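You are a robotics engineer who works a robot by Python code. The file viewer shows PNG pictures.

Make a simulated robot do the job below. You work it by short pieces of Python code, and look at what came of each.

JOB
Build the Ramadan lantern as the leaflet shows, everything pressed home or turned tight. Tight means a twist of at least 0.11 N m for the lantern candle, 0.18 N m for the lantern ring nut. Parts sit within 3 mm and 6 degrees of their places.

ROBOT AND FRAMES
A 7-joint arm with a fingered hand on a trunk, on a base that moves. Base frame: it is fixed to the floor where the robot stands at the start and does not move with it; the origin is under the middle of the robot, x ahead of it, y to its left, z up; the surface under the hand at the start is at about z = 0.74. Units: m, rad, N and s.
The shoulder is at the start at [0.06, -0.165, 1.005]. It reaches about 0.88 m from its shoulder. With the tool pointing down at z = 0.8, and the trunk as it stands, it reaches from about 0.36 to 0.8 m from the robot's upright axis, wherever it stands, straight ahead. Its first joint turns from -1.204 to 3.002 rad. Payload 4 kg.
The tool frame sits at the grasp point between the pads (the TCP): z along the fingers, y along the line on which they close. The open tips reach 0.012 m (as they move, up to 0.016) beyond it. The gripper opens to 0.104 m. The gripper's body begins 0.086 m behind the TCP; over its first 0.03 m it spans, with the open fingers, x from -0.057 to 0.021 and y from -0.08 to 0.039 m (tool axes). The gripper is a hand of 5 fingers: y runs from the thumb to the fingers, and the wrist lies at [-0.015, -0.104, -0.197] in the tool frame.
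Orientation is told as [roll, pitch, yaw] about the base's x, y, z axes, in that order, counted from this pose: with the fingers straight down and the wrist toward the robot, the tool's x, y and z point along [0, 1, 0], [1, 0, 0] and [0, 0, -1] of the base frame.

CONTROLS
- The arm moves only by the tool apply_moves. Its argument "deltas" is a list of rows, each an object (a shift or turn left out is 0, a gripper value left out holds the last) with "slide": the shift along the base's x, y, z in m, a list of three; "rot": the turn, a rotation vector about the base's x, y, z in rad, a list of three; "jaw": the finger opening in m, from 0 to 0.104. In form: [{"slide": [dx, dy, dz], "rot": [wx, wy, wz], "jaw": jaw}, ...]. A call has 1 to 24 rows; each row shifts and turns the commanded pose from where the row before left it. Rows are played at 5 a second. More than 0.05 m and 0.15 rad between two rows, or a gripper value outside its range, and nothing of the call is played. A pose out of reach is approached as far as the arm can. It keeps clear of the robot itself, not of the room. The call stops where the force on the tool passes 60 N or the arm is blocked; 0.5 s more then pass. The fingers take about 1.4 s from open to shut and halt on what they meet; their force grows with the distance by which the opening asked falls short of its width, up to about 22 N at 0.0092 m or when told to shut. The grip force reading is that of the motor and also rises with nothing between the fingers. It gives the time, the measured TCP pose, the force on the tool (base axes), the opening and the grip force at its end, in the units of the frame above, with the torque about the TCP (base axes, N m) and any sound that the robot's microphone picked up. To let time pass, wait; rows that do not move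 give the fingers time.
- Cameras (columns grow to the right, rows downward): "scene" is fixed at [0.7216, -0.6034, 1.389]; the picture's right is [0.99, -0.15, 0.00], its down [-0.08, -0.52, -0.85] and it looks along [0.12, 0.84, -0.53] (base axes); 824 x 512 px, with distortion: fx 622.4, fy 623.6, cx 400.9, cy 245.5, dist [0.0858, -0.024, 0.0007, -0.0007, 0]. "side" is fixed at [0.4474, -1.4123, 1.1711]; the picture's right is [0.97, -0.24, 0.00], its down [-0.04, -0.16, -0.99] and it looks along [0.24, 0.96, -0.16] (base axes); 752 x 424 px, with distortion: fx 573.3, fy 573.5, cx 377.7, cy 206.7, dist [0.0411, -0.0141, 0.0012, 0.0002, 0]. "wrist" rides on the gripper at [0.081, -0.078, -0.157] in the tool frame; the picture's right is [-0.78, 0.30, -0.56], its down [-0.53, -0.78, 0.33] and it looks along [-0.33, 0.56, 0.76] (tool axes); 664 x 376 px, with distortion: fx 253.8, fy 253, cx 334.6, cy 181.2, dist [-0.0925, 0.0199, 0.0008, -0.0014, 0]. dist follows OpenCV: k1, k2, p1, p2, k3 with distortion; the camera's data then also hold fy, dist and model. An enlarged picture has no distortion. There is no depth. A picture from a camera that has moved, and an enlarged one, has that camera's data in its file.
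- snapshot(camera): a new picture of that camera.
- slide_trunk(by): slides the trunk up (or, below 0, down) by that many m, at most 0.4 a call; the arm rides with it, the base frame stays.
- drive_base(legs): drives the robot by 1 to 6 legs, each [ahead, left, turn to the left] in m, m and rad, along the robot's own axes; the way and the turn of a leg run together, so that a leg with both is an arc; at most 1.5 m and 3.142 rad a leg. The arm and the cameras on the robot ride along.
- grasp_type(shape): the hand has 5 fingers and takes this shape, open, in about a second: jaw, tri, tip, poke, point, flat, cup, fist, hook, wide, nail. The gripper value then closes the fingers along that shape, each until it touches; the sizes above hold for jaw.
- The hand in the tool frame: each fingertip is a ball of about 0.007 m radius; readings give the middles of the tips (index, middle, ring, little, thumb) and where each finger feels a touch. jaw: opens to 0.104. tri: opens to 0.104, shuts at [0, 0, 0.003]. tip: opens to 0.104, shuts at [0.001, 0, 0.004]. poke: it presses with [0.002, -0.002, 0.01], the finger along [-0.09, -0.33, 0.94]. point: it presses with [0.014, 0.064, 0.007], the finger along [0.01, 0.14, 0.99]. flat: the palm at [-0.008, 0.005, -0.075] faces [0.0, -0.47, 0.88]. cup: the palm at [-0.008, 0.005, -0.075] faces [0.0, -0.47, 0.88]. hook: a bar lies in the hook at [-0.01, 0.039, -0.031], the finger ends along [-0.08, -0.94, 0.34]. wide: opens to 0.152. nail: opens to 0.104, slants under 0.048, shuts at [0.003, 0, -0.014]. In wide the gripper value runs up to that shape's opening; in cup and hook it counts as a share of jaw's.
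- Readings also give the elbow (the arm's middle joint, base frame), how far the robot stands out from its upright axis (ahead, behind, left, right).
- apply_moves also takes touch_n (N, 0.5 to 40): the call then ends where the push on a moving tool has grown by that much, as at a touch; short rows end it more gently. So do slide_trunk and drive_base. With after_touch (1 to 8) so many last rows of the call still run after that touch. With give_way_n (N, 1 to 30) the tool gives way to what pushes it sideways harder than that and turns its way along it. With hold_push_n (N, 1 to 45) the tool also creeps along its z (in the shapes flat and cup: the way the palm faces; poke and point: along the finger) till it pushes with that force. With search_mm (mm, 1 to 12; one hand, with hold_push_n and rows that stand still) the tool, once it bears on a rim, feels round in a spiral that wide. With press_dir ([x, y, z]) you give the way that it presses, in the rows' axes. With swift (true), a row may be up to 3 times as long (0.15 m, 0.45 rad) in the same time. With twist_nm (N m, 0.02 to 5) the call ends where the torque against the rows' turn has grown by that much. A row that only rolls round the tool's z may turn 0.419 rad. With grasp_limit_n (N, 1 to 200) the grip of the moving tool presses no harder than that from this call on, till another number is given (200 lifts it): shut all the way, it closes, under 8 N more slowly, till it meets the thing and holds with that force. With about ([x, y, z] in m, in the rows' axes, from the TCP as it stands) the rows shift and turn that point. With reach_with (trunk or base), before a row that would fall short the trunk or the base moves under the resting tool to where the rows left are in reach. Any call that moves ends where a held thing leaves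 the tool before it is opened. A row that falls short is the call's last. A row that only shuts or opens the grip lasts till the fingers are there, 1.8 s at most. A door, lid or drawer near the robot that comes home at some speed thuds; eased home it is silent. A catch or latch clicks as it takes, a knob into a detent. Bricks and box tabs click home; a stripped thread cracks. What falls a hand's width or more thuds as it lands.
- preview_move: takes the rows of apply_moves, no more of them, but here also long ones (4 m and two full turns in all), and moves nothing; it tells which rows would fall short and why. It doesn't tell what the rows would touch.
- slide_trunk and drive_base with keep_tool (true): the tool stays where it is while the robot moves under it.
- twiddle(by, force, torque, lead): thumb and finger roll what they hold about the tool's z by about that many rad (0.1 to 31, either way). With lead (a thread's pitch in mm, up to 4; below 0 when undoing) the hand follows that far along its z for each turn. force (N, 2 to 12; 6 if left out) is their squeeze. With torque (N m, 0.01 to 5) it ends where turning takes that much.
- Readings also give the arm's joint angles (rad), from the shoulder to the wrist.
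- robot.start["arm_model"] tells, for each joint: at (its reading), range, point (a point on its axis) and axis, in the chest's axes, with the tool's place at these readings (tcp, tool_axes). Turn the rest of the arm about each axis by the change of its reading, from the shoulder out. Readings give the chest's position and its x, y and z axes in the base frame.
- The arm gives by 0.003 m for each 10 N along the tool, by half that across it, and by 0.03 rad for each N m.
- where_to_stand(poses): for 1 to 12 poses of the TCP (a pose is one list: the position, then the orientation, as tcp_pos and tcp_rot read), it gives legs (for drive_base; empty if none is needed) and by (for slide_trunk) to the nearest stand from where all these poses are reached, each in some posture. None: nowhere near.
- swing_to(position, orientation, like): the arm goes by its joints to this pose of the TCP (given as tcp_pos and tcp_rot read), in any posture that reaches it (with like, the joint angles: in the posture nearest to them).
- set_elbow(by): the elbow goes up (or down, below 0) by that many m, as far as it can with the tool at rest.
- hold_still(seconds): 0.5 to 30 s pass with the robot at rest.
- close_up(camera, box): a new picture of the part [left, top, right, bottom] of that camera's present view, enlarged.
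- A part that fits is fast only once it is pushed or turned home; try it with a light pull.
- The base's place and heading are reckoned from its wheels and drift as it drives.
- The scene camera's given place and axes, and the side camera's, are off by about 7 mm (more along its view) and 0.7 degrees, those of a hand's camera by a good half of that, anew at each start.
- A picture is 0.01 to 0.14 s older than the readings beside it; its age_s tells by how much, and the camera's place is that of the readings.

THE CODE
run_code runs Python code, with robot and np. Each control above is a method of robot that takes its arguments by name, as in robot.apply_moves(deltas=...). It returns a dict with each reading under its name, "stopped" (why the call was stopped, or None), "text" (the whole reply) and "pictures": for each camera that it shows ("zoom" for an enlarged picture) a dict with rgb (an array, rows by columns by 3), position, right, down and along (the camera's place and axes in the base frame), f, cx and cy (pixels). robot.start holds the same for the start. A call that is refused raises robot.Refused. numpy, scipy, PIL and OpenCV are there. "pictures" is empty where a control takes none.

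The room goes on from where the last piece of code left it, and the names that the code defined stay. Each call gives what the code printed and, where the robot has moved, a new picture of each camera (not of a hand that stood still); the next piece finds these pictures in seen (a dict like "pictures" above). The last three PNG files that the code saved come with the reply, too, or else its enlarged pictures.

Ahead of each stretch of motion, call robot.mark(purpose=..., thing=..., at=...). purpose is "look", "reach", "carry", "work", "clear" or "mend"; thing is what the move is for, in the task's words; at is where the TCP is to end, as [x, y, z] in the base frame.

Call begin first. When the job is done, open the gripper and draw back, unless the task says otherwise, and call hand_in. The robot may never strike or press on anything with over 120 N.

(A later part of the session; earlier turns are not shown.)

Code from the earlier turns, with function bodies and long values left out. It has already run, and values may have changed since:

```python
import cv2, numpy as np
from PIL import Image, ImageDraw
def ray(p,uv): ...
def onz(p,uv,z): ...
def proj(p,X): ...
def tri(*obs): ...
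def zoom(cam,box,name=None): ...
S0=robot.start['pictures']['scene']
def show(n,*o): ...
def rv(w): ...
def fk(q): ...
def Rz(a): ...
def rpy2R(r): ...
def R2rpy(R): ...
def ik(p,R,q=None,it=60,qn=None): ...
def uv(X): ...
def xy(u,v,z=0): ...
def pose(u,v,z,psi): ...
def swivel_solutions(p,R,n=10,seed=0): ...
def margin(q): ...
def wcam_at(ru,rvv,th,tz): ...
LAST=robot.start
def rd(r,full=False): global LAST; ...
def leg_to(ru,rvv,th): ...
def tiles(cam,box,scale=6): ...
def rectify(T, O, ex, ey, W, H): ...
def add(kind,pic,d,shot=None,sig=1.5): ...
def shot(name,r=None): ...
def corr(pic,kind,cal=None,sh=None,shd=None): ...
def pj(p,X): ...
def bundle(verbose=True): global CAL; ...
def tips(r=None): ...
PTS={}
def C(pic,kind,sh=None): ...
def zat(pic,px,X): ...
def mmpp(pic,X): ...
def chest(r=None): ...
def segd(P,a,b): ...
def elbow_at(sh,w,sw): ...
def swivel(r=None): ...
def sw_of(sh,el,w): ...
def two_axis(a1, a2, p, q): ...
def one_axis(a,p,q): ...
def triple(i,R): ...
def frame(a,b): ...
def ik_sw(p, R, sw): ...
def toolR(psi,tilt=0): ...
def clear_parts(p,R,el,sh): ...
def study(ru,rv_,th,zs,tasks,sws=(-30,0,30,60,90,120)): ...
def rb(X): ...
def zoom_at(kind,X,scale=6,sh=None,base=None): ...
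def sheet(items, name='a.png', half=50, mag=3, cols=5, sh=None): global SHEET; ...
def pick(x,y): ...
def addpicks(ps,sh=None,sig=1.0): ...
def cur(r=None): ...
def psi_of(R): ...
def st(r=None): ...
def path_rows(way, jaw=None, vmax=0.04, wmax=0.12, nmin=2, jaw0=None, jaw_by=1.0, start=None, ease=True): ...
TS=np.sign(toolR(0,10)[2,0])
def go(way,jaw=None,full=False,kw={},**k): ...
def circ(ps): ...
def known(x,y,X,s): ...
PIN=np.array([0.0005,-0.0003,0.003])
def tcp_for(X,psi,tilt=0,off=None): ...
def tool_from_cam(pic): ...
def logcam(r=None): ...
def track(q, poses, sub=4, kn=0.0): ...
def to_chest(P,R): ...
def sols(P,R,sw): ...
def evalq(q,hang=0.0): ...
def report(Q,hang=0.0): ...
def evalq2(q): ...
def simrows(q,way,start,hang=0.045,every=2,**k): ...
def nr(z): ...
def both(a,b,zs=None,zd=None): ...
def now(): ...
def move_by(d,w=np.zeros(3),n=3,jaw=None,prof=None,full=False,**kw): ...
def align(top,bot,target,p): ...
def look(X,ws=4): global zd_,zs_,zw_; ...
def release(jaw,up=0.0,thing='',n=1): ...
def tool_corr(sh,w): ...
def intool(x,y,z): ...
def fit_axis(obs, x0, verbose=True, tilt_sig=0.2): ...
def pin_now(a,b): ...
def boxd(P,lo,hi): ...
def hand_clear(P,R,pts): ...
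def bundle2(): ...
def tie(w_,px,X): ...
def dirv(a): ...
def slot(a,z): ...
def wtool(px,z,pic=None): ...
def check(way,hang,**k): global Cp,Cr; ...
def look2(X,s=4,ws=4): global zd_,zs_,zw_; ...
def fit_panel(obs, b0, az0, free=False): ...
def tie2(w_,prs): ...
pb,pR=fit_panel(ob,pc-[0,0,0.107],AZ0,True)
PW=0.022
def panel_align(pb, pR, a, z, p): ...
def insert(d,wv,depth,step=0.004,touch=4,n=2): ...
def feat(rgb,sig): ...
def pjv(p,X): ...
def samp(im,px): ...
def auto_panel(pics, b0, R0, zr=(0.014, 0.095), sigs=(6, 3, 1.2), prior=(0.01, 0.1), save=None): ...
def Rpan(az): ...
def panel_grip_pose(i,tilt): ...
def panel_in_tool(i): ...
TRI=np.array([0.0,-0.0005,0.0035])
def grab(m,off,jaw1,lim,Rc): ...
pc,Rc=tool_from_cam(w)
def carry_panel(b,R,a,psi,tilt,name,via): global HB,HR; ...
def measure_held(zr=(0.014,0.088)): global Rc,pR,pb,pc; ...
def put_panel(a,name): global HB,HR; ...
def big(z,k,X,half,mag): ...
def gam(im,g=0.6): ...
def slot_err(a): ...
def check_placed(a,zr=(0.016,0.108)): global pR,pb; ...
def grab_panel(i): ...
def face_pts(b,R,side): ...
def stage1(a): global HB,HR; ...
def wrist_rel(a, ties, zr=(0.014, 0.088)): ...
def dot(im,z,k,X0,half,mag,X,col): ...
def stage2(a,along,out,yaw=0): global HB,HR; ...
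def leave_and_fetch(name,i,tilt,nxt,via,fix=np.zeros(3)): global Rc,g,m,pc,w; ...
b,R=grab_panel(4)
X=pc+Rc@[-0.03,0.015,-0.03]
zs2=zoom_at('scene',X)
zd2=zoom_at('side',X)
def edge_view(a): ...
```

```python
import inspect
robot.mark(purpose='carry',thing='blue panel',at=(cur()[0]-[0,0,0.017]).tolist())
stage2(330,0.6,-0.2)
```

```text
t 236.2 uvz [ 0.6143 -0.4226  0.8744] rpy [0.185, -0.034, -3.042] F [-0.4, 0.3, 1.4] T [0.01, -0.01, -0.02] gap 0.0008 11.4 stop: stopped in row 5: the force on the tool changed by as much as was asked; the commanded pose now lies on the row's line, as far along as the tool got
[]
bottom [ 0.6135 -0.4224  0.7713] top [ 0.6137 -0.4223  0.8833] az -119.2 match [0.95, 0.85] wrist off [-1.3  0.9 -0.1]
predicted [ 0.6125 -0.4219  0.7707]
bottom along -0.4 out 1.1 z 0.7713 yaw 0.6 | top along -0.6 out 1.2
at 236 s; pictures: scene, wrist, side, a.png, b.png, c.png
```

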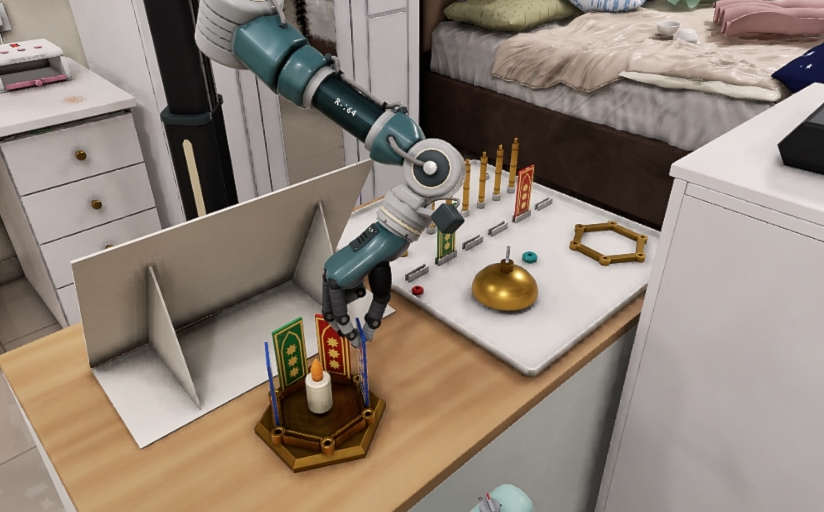

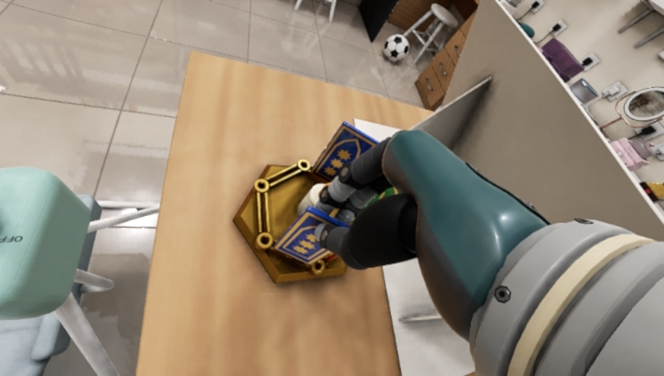

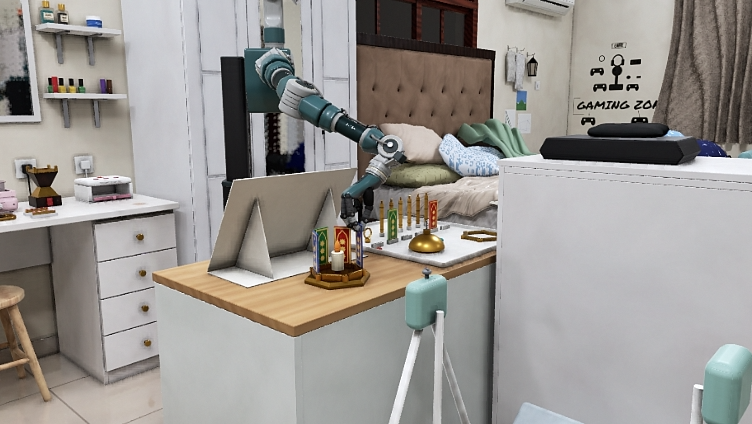

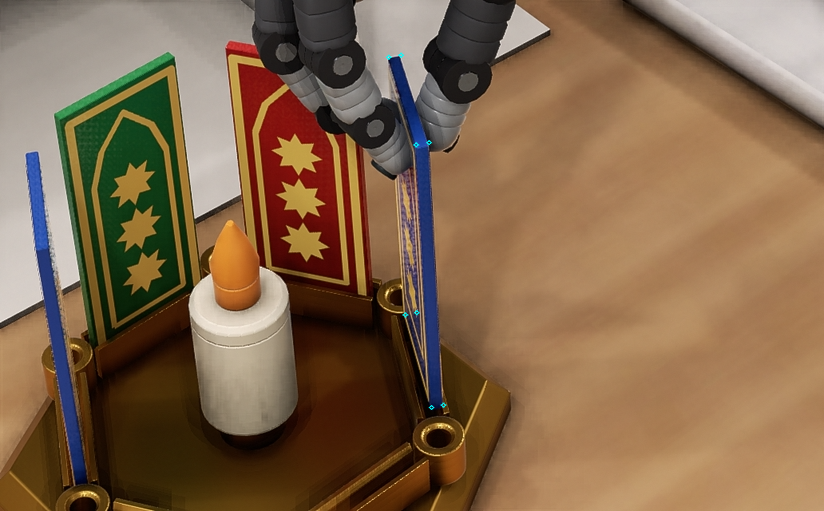

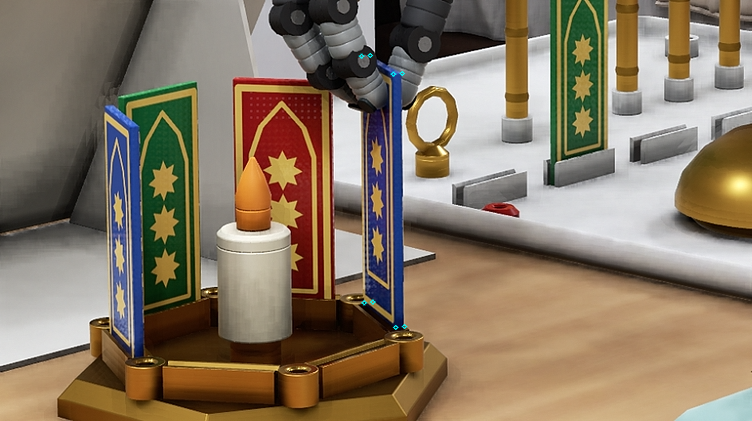

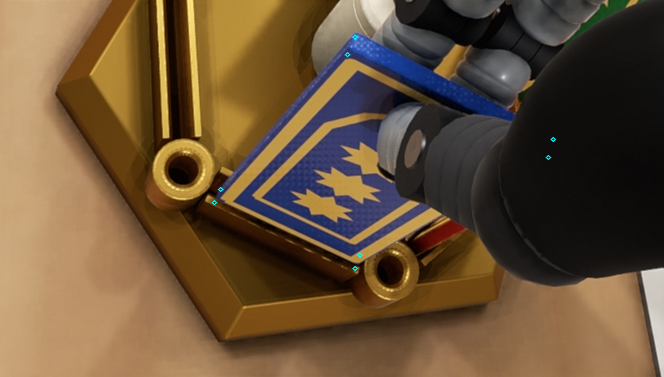

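```python
X=slot(330,0.771)
z=zoom_at('scene',X,8) if False else None
```

```text
at 236 s; pictures: none, as the robot has not moved
```

```python
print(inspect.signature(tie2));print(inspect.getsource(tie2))
edge_view(330)
zz=zoom_at('wrist',slot(330,0.771),6);Image.fromarray(gam(zz['rgb'])).resize((1328,752),Image.LANCZOS).save('c.png')
zd6=zoom_at('side',slot(330,0.771),6);Image.fromarray(gam(big(zd6,'side',slot(330,0.771),60,6))).save('a.png')
print(pj(zz,'wrist',PTS['K5']),pj(zz,'wrist',PTS['K0']))
```

```text
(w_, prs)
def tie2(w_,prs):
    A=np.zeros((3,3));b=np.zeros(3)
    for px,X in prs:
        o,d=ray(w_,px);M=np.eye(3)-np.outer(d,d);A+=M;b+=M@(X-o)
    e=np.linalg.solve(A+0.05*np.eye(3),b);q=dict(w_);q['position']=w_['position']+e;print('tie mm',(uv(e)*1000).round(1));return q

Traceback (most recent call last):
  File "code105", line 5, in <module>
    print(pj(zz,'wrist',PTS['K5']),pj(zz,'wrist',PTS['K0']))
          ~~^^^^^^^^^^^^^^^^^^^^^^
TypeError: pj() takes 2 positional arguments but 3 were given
at 236 s; pictures: b.png, c.png, a.png
```

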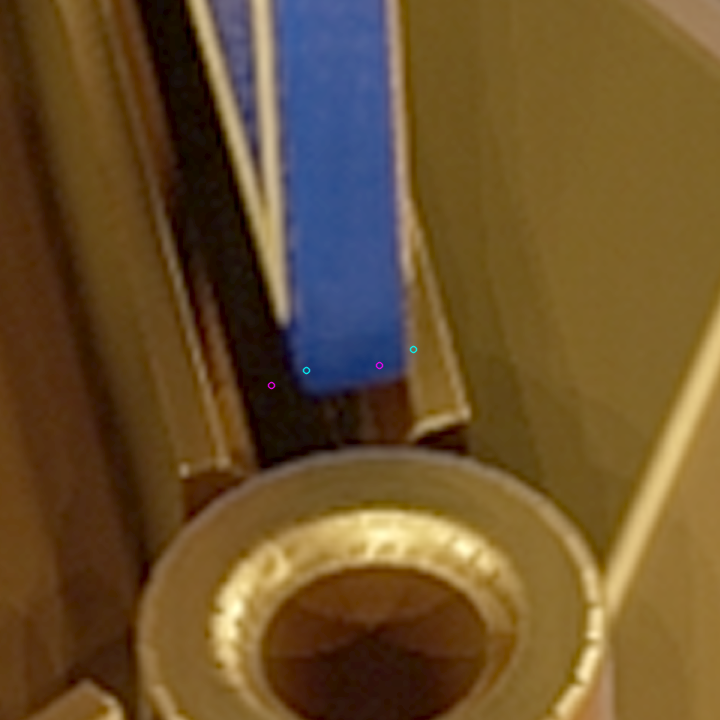

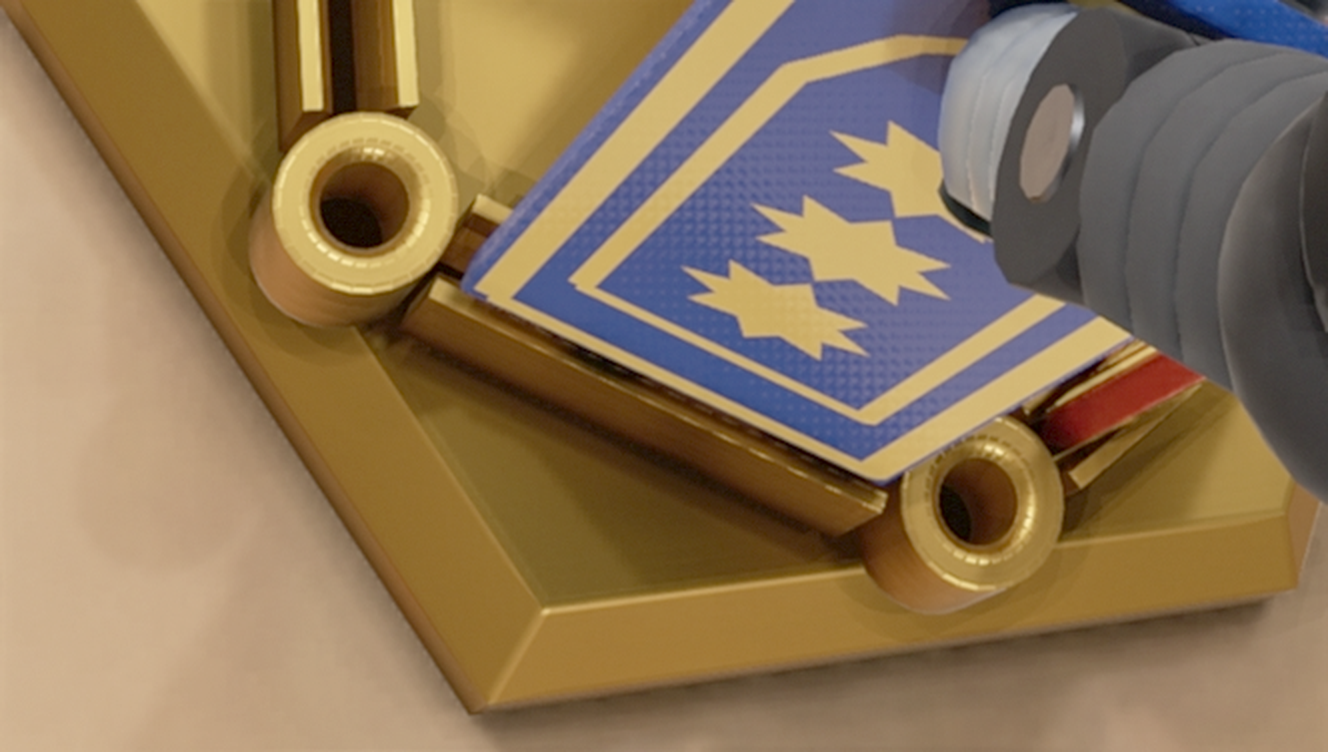

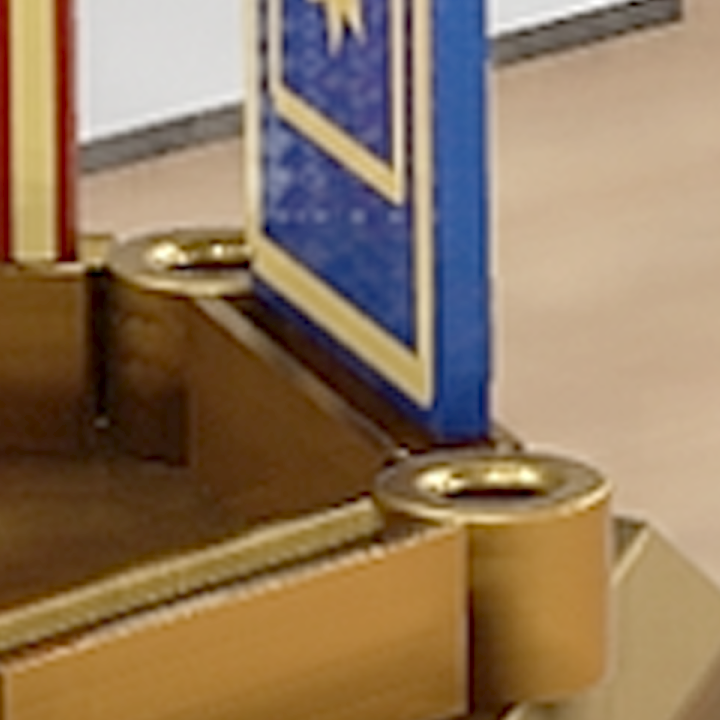

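```python
robot.mark(purpose='carry',thing='blue panel',at=(cur()[0]-[0,0,0.014]).tolist())
HB=Rc.T@(pb-pc);HR=Rc.T@pR
d=dirv(240)*0.0005-dirv(330)*0.0013+np.array([0,0,0.001])
r=insert(d,np.array([0,0,np.radians(-0.3)]),pb[2]-0.7575+0.007,step=0.003,touch=5,n=1);measure_held((0.016,0.088));slot_err(330)
```

```text
t 237.4 uvz [ 0.6121 -0.4232  0.8742] rpy [0.185, -0.035, -3.053] F [-0.4, 0.3, 1.7] T [-0.02, -0.01, 0.0] gap 0.0002 12.2 stop: stopped in row 4: the force on the tool changed by as much as was asked; the commanded pose now lies on the row's line, as far along as the tool got
[]
bottom [ 0.614  -0.423   0.7713] top [ 0.612  -0.4218  0.8832] az -119.0 match [0.94, 0.86] wrist off [-1.4  1.1  0.1]
predicted [ 0.612  -0.4223  0.7716]
bottom along -0.1 out 1.8 z 0.7713 yaw 0.8 | top along -0.2 out -0.4
at 237 s; pictures: scene, wrist, side, a.png, b.png, c.png
```

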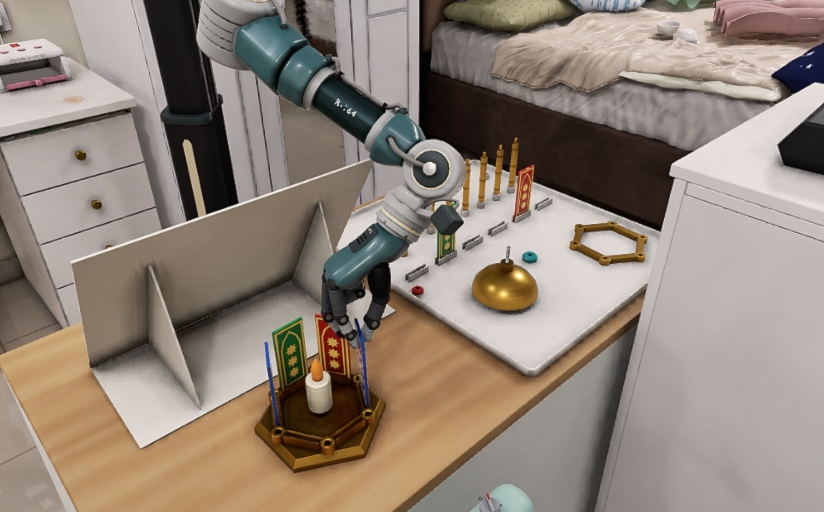

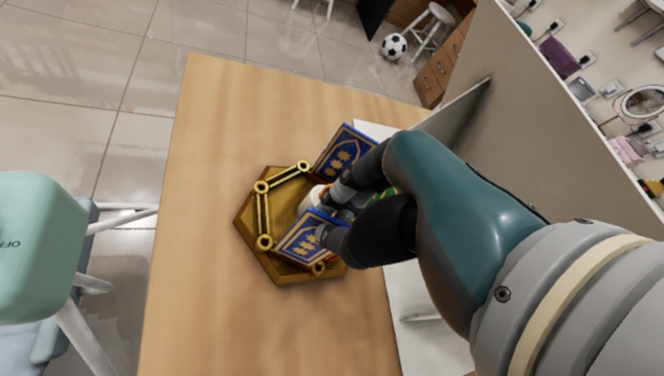

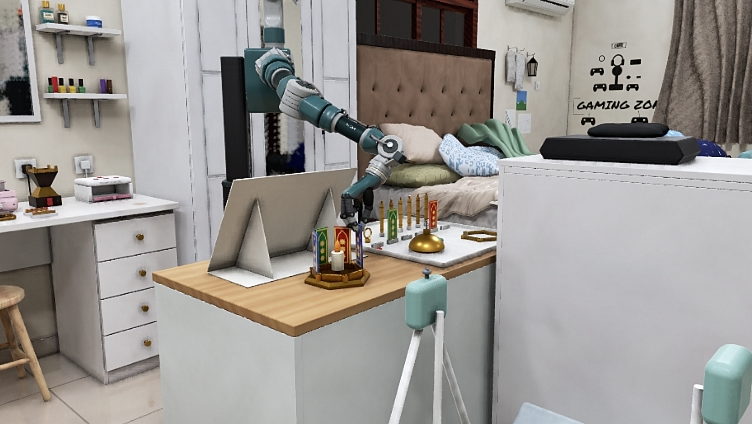

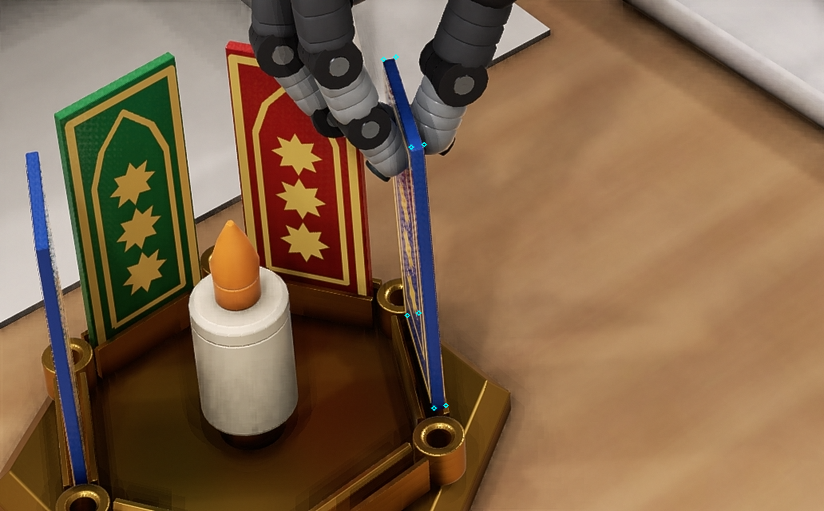

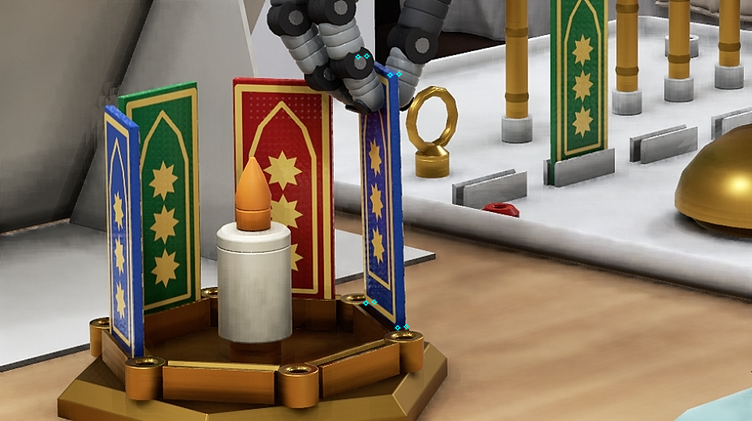

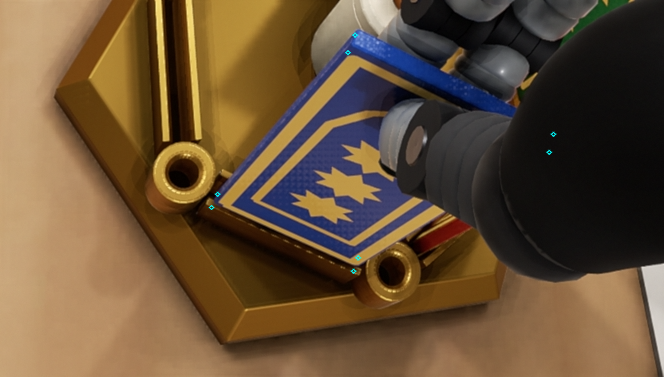

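```python
robot.mark(purpose='mend',thing='blue panel',at=(cur()[0]+[0,0,0.003]).tolist())
HB=Rc.T@(pb-pc);HR=Rc.T@pR
r=rd(robot.apply_moves(deltas=[{'slide':[0,0,0.0035]}]));measure_held((0.016,0.088));slot_err(330);edge_view(330)
```

```text
t 238.2 uvz [ 0.6122 -0.4227  0.8766] rpy [0.183, -0.037, -3.05] F [-0.1, -0.3, 0.7] T [-0.01, 0.02, 0.0] gap 0.0001 12.1 stop: None
bottom [ 0.6134 -0.4226  0.7737] top [ 0.6116 -0.4216  0.8857] az -118.8 match [0.94, 0.86] wrist off [0.  0.1 0.1]
predicted [ 0.6152 -0.4236  0.7743]
bottom along -0.2 out 1.1 z 0.7737 yaw 0.9 | top along -0.1 out -0.9
at 238 s; pictures: scene, wrist, side, a.png, c.png, b.png
```

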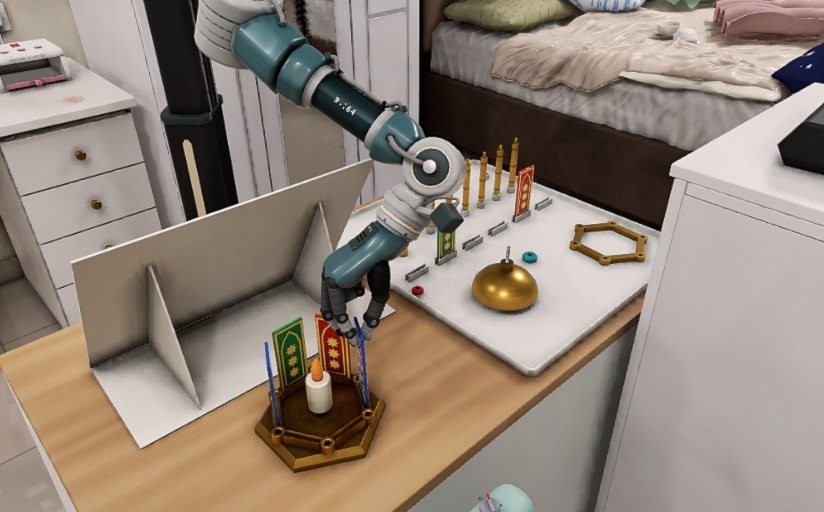

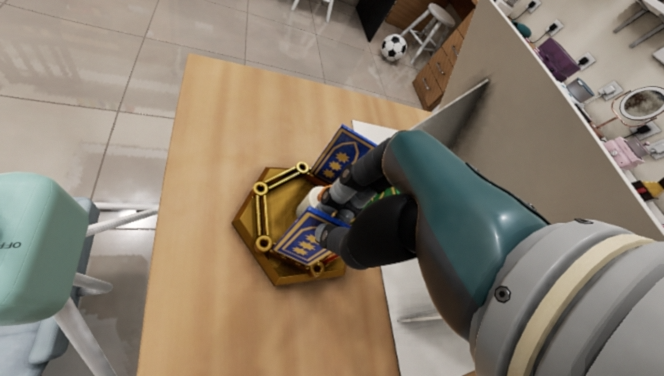

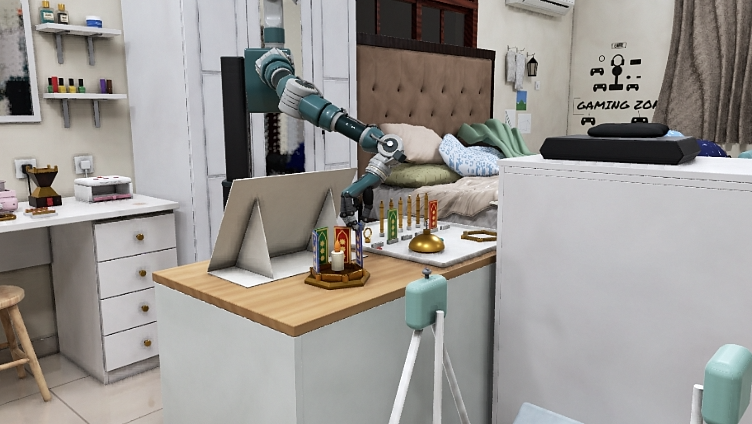

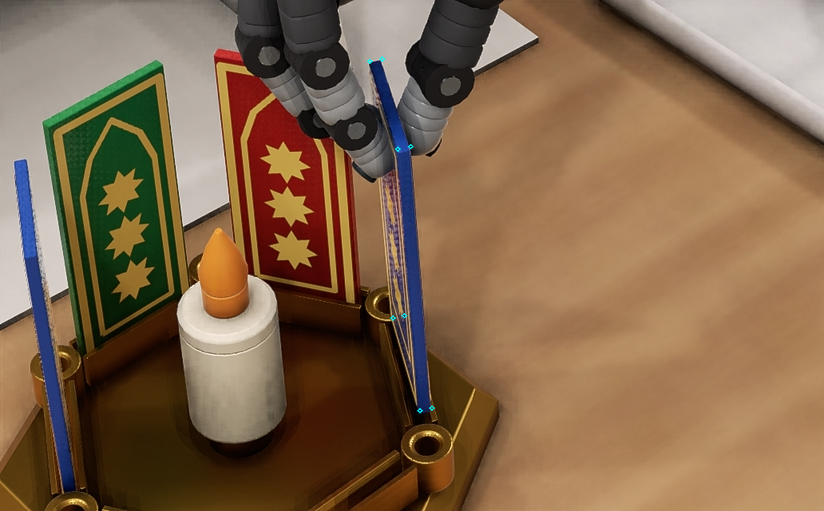

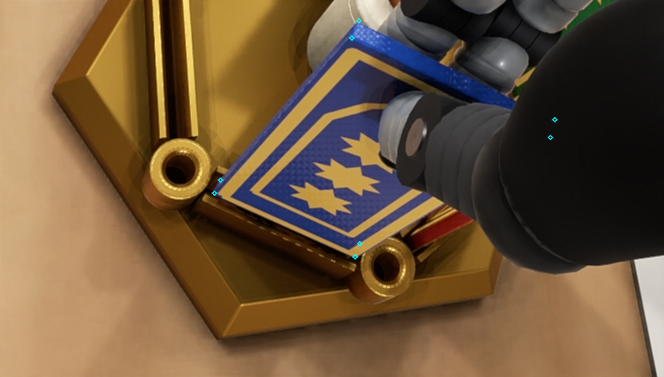

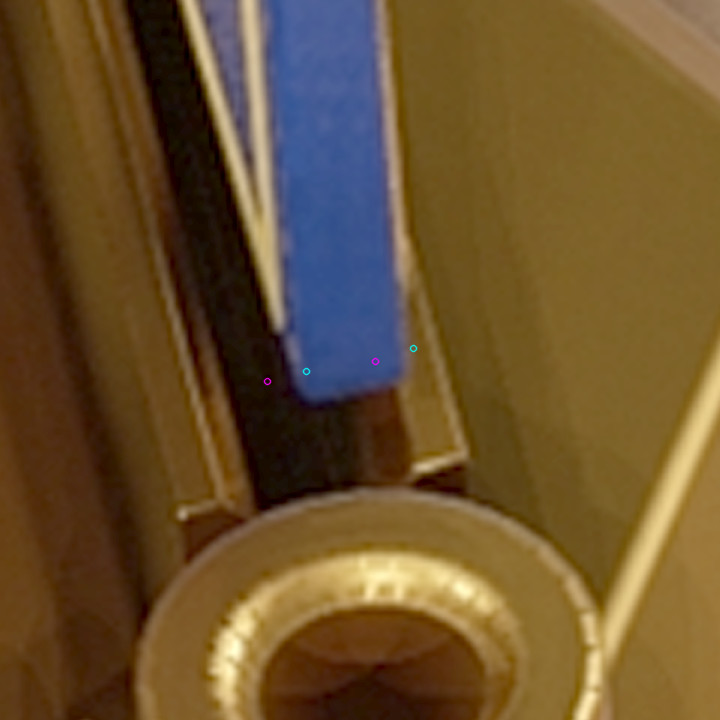

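```python
robot.mark(purpose='carry',thing='blue panel',at=(cur()[0]-[0,0,0.016]).tolist())
HB=Rc.T@(pb-pc);HR=Rc.T@pR
d=dirv(240)*0.0004-dirv(330)*0.0014
r=insert(d,np.zeros(3),pb[2]-0.7575+0.006,step=0.003,touch=5,n=2);measure_held((0.016,0.088));slot_err(330)
```

```text
t 239.8 uvz [ 0.6102 -0.4226  0.8741] rpy [0.184, -0.035, -3.05] F [-0.2, 1.2, 1.8] T [-0.02, 0.01, 0.01] gap 0.0008 11.7 stop: stopped in row 6: the force on the tool changed by as much as was asked; the commanded pose now lies on the row's line, as far along as the tool got
[]
bottom [ 0.6108 -0.4252  0.7706] top [ 0.61   -0.4207  0.8826] az -116.9 match [0.96, 0.86] wrist off [-0.7  0.6 -0. ]
predicted [ 0.6106 -0.4212  0.7695]
bottom along 3.3 out 0.1 z 0.7706 yaw 2.8 | top along -0.2 out -2.7
at 240 s; pictures: scene, wrist, side, a.png, b.png, c.png
```

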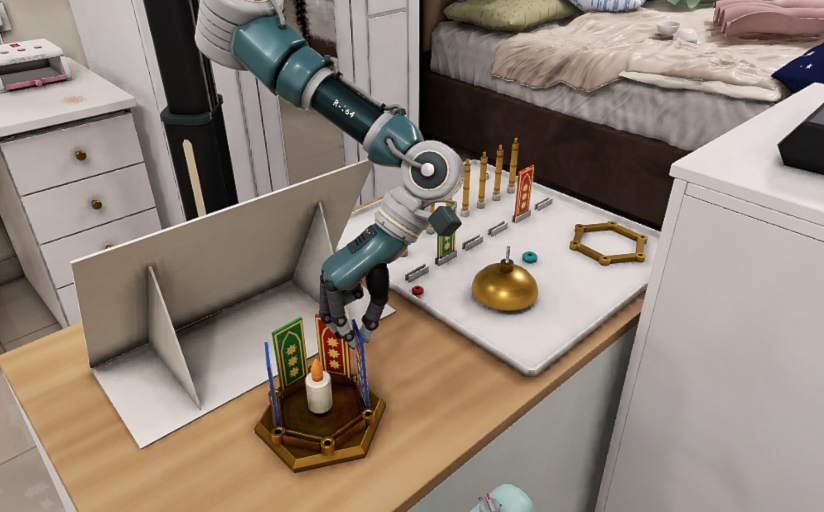

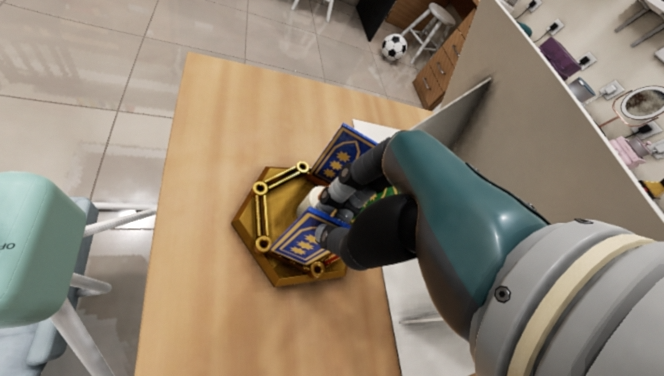

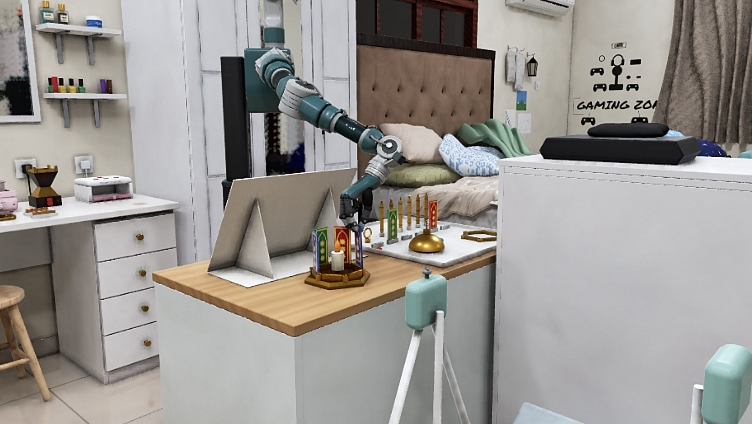

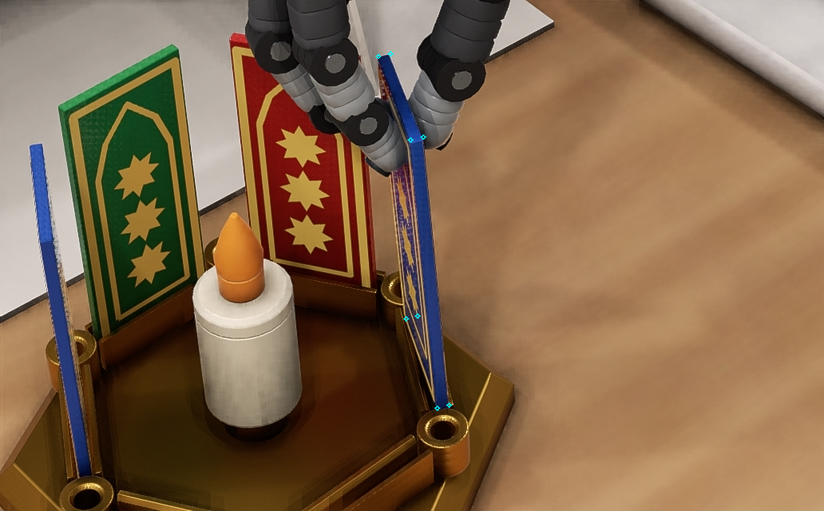

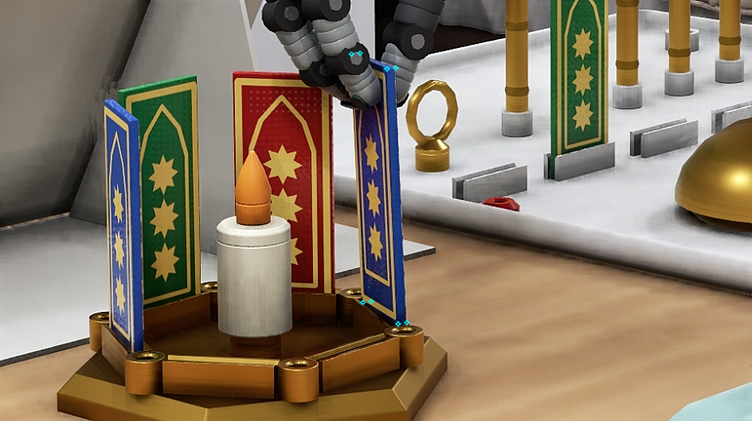

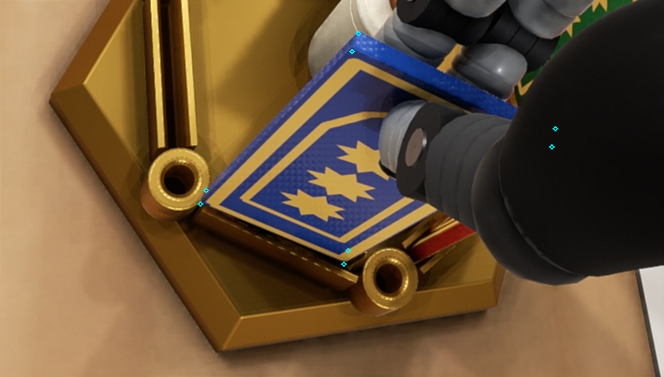

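```python
robot.mark(purpose='mend',thing='blue panel',at=(cur()[0]+[0,0,0.004]).tolist())
HB=Rc.T@(pb-pc);HR=Rc.T@pR
d,wv=panel_align(pb,pR,330,0.7752,pc);print(uv(d),np.degrees(wv))
d=d-[0,0,0.003]
rows=[{'slide':[0,0,0.003]}]+[{'slide':(d/2).tolist(),'rot':(wv/2).tolist()}]*2
r=rd(robot.apply_moves(deltas=rows));logcam();measure_held((0.016,0.088));slot_err(330);edge_view(330)
```

```text
[ 0.0022 -0.0011  0.0046] [ 1.7096  1.5557 -2.8681]
t 241.0 uvz [ 0.6129 -0.4228  0.8774] rpy [0.15, -0.062, -3.095] F [0.5, -0.3, 0.4] T [0.03, -0.03, 0.03] gap 0.0008 12.0 stop: None
bottom [ 0.612  -0.4209  0.7741] top [ 0.6126 -0.422   0.8861] az -119.5 match [0.95, 0.86] wrist off [0.1 0.2 0.2]
predicted [ 0.6135 -0.4222  0.7747]
bottom along -1.0 out -0.9 z 0.7741 yaw 0.2 | top along -0.3 out 0.2
at 241 s; pictures: scene, wrist, side, a.png, c.png, b.png
```

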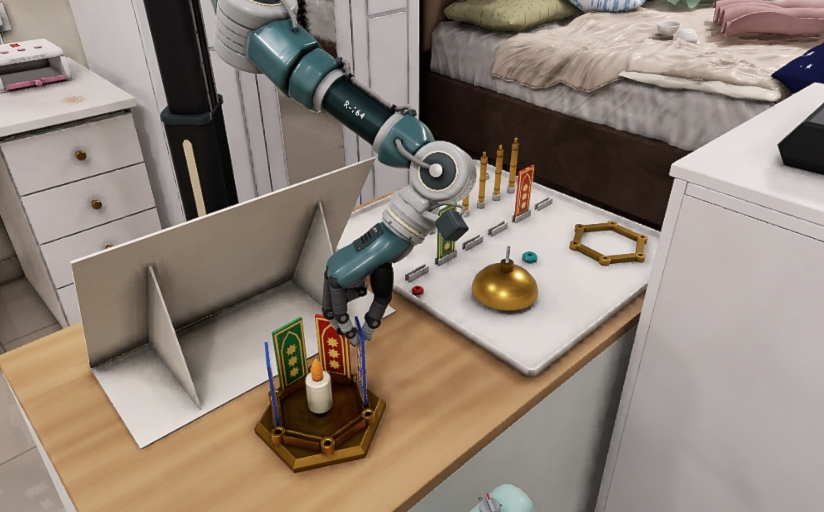

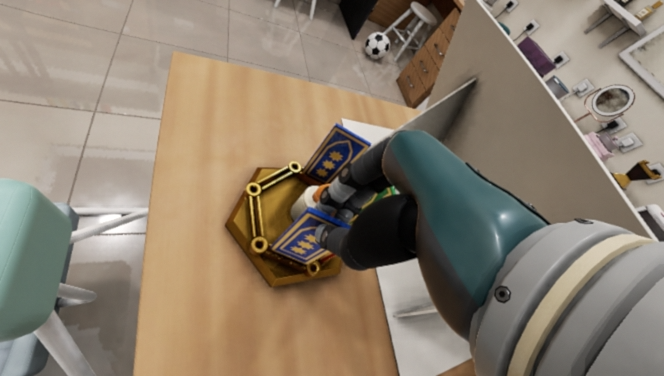

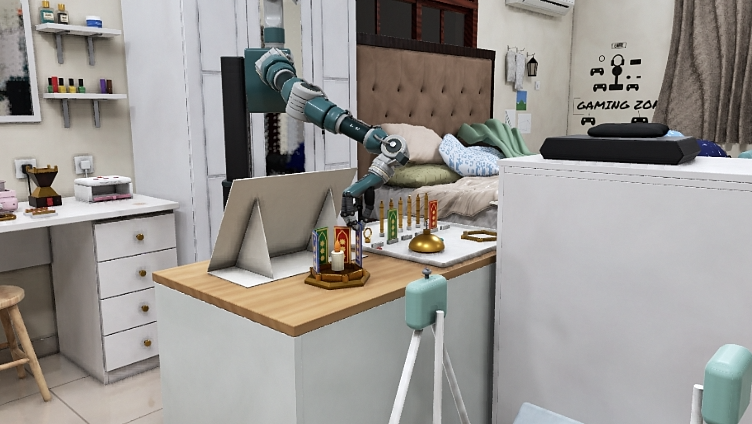

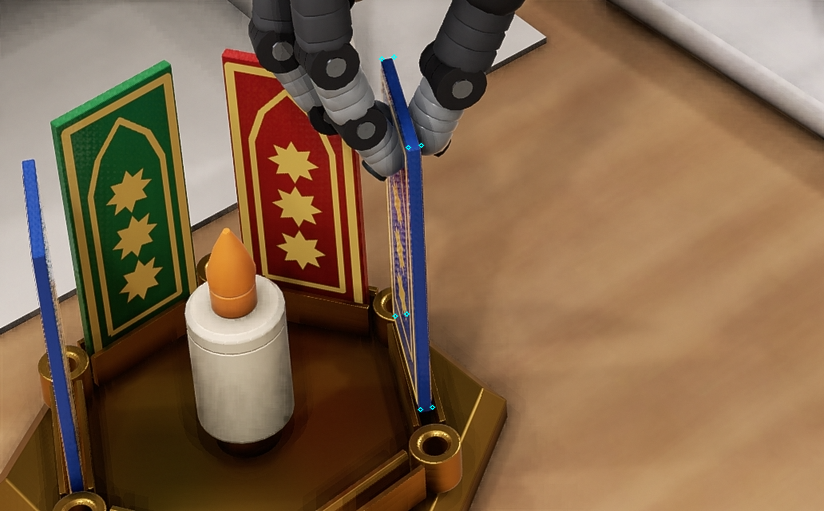

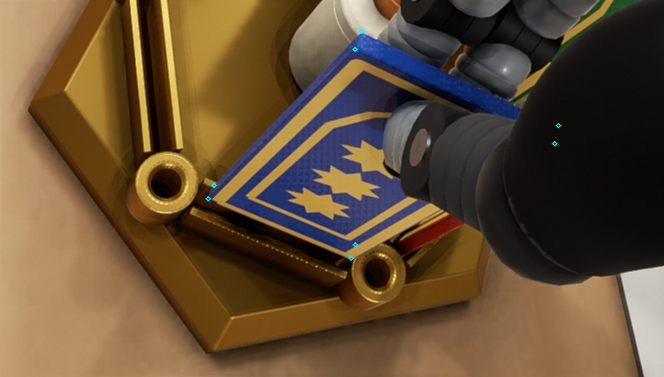

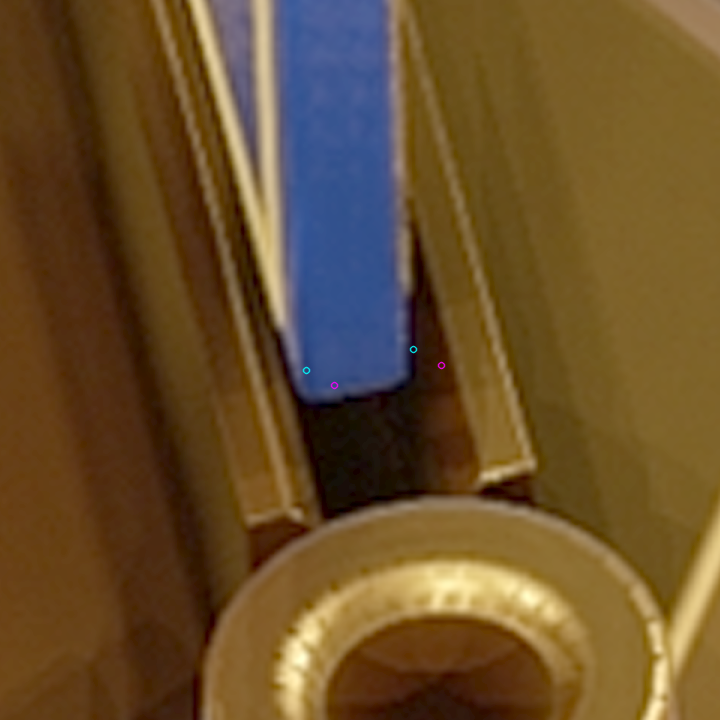

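```python
robot.mark(purpose='carry',thing='blue panel',at=(cur()[0]-[0,0,0.016]).tolist())
stage2(330,-0.8,0.0)
```

```text
t 243.3 uvz [ 0.613  -0.4236  0.8599] rpy [0.153, -0.064, -3.096] F [-0.2, 0.9, 0.8] T [-0.03, -0.01, 0.01] gap 0.0008 12.7 stop: stopped in row 9: the force on the tool changed by as much as was asked; the commanded pose now lies on the row's line, as far along as the tool got
[]
bottom [ 0.612  -0.4224  0.7572] top [ 0.6136 -0.4241  0.8692] az -119.4 match [0.95, 0.86] wrist off [-0.   0.3  0.5]
predicted [ 0.6126 -0.4228  0.7577]
bottom along 0.3 out -0.2 z 0.7572 yaw 0.3 | top along 1.1 out 2.0
at 243 s; pictures: scene, wrist, side, a.png, b.png, c.png
```

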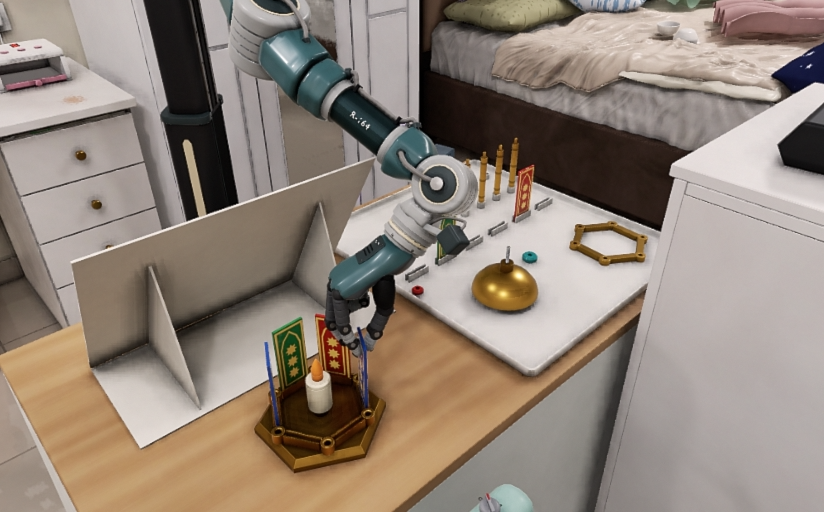

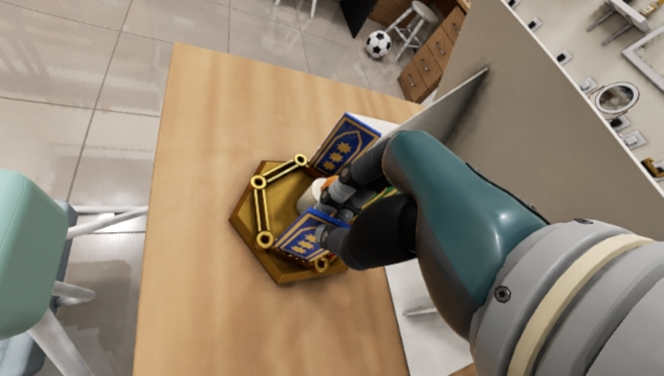

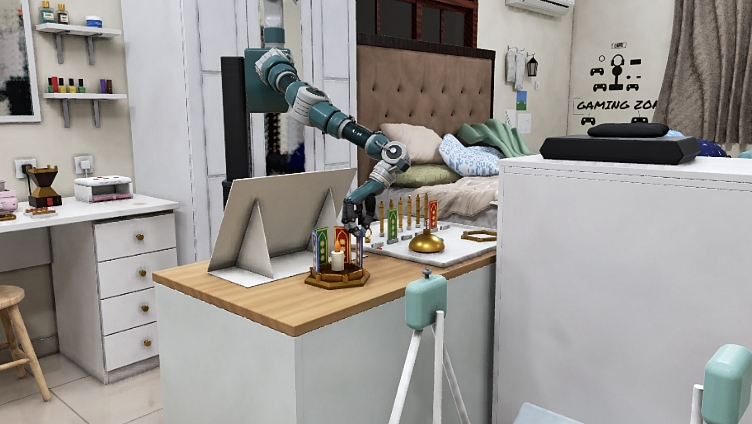

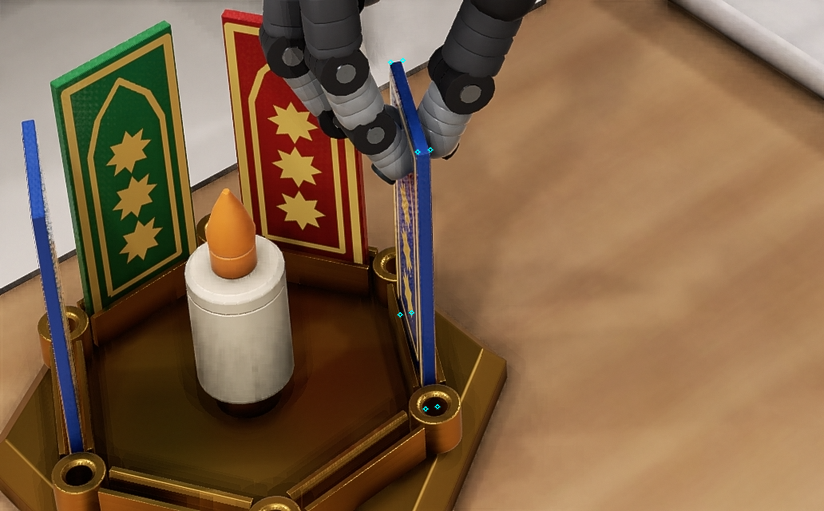

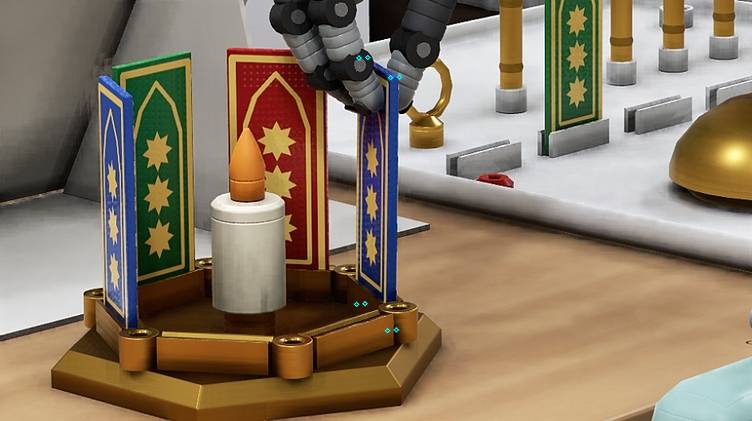

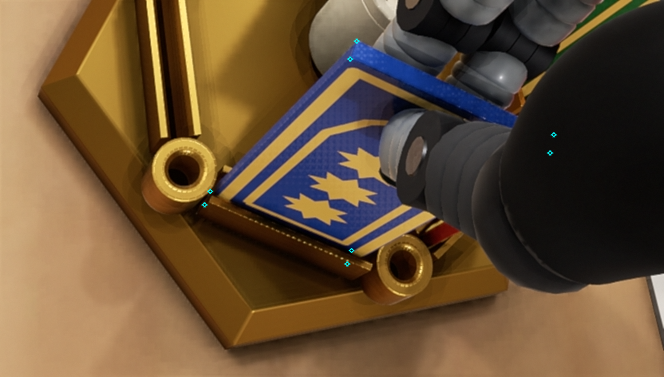

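```python
print(TS,TRI,PIN)
p,R=cur();psi0=psi_of(R);psi0-=360*(psi0>60);tilt0=np.degrees(np.arcsin(R[2,0]))*TS;print(psi0,tilt0,uv(p))
for tilt in(-12,-6,0,6,12):
    g=panel_grip_pose(5,tilt)
    via=[(xy(0.72,-0.42,0.93),-180,tilt),(xy(0.95,-0.36,0.935),-130,tilt)]
    way=[(p+[0,0,0.032],psi0,tilt0)]+via+[(g+[0,0,0.04],-91,tilt),(g,-91,tilt)]
    print('tilt',tilt);c,Q=check(way,0.01,vmax=0.045,wmax=0.14)
    t=tcp_for(slot(210,0.786+0.101),-150,tilt,TRI)
    way2=way+[(g+[0,0,0.03],-91,tilt),(xy(1.10,-0.33,1.0),-100,tilt),(xy(0.8,-0.44,1.0),-135,tilt),(xy(0.58,-0.5,0.95),-150,tilt),(t+[0,0,0.01],-150,tilt),(t-[0,0,0.03],-150,tilt)]
    c,Q=check(way2,0.01,vmax=0.045,wmax=0.14)
```

```text
-1.0 [ 0.     -0.0005  0.0035] [ 0.0005 -0.0003  0.003 ]
-211.58773337250287 -8.748166178427862 [ 0.613  -0.4236  0.8599]
tilt -12
rows 19 min clear 0.074 at row 7 min margin 0.33 err 0.0000 max dq 0.24 end sw 104 [ 0.81  0.69 -1.28  1.52  0.31 -1.26  1.9 ]
rows 40 min clear 0.037 at row 39 min margin 0.33 err 0.0000 max dq 0.23 end sw 34 [ 0.41  1.57 -1.46  1.13  0.95 -0.51  2.25]
tilt -6
rows 19 min clear 0.083 at row 7 min margin 0.32 err 0.0000 max dq 0.20 end sw 104 [ 0.85  0.64 -1.3   1.47  0.35 -1.34  1.82]
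rows 40 min clear 0.054 at row 39 min margin 0.32 err 0.0000 max dq 0.20 end sw 39 [ 0.43  1.54 -1.4   1.08  1.08 -0.62  2.02]
tilt 0
rows 20 min clear 0.091 at row 8 min margin 0.28 err 0.0000 max dq 0.16 end sw 104 [ 0.89  0.59 -1.33  1.41  0.39 -1.42  1.76]
rows 40 min clear 0.071 at row 39 min margin 0.28 err 0.0000 max dq 0.16 end sw 43 [ 0.44  1.5  -1.35  1.01  1.15 -0.74  1.84]
tilt 6
rows 20 min clear 0.093 at row 0 min margin 0.24 err 0.0000 max dq 0.13 end sw 104 [ 0.93  0.54 -1.36  1.33  0.43 -1.49  1.69]
rows 40 min clear 0.088 at row 39 min margin 0.23 err 0.0000 max dq 0.17 end sw 49 [ 0.47  1.45 -1.29  0.93  1.17 -0.87  1.69]
tilt 12
rows 20 min clear 0.093 at row 0 min margin 0.19 err 0.0000 max dq 0.14 end sw 103 [ 0.97  0.47 -1.39  1.25  0.45 -1.55  1.63]
rows 41 min clear 0.093 at row 0 min margin 0.17 err 0.0000 max dq 0.20 end sw 54 [ 0.5   1.38 -1.24  0.83  1.15 -0.99  1.55]
at 243 s; pictures: none, as the robot has not moved
```

```python
leave_and_fetch('blue panel',5,0,'red panel',[(xy(0.72,-0.42,0.93),-180,-4),(xy(0.95,-0.36,0.935),-130,0)],fix=-dirv(330)*0.0018)
check_placed(330)
```

```text
t 246.1 uvz [ 0.6124 -0.4225  0.8604] rpy [0.153, -0.062, -3.097] F [-0.5, -0.2, 0.6] T [0.01, 0.0, 0.01] gap 0.0226 0.1 stop: None
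rows 19 min clear 0.090 at row 7 min margin 0.31 err 0.0000 max dq 0.19 end sw 104 [ 0.89  0.59 -1.32  1.41  0.39 -1.42  1.75]
t 250.9 uvz [ 1.1775 -0.257   0.8523] rpy [0.001, 0.005, -0.992] F [0.6, 0.4, 0.0] T [0.0, 0.0, 0.01] gap 0.0259 0.1 stop: None
   psi -91.0 sw 105 q [ 0.874  0.607 -1.302  1.438  0.379 -1.431  1.752] elbow [ 0.8538 -0.1472  1.1302] chest z 1.3116 leaflet el 0.108
   miss mm [-1.6  1.1  0.5]
bottom [ 1.1774 -0.2579  0.7464] top [ 1.1774 -0.2584  0.8584] az -0.7 match [0.82] wrist off [0. 0. 0.]
[0.0016 0.0008 0.0044] [0.0029 0.     0.0036]
bottom [ 0.6098 -0.4241  0.7579] top [ 0.6099 -0.424   0.8699] az -119.6 match [0.97] wrist off [0. 0. 0.]
bottom along 2.8 out -1.2 z 0.7579 yaw 0.1 | top along 2.7 out -1.2
at 251 s; pictures: scene, wrist, side, a.png, b.png, c.png
```

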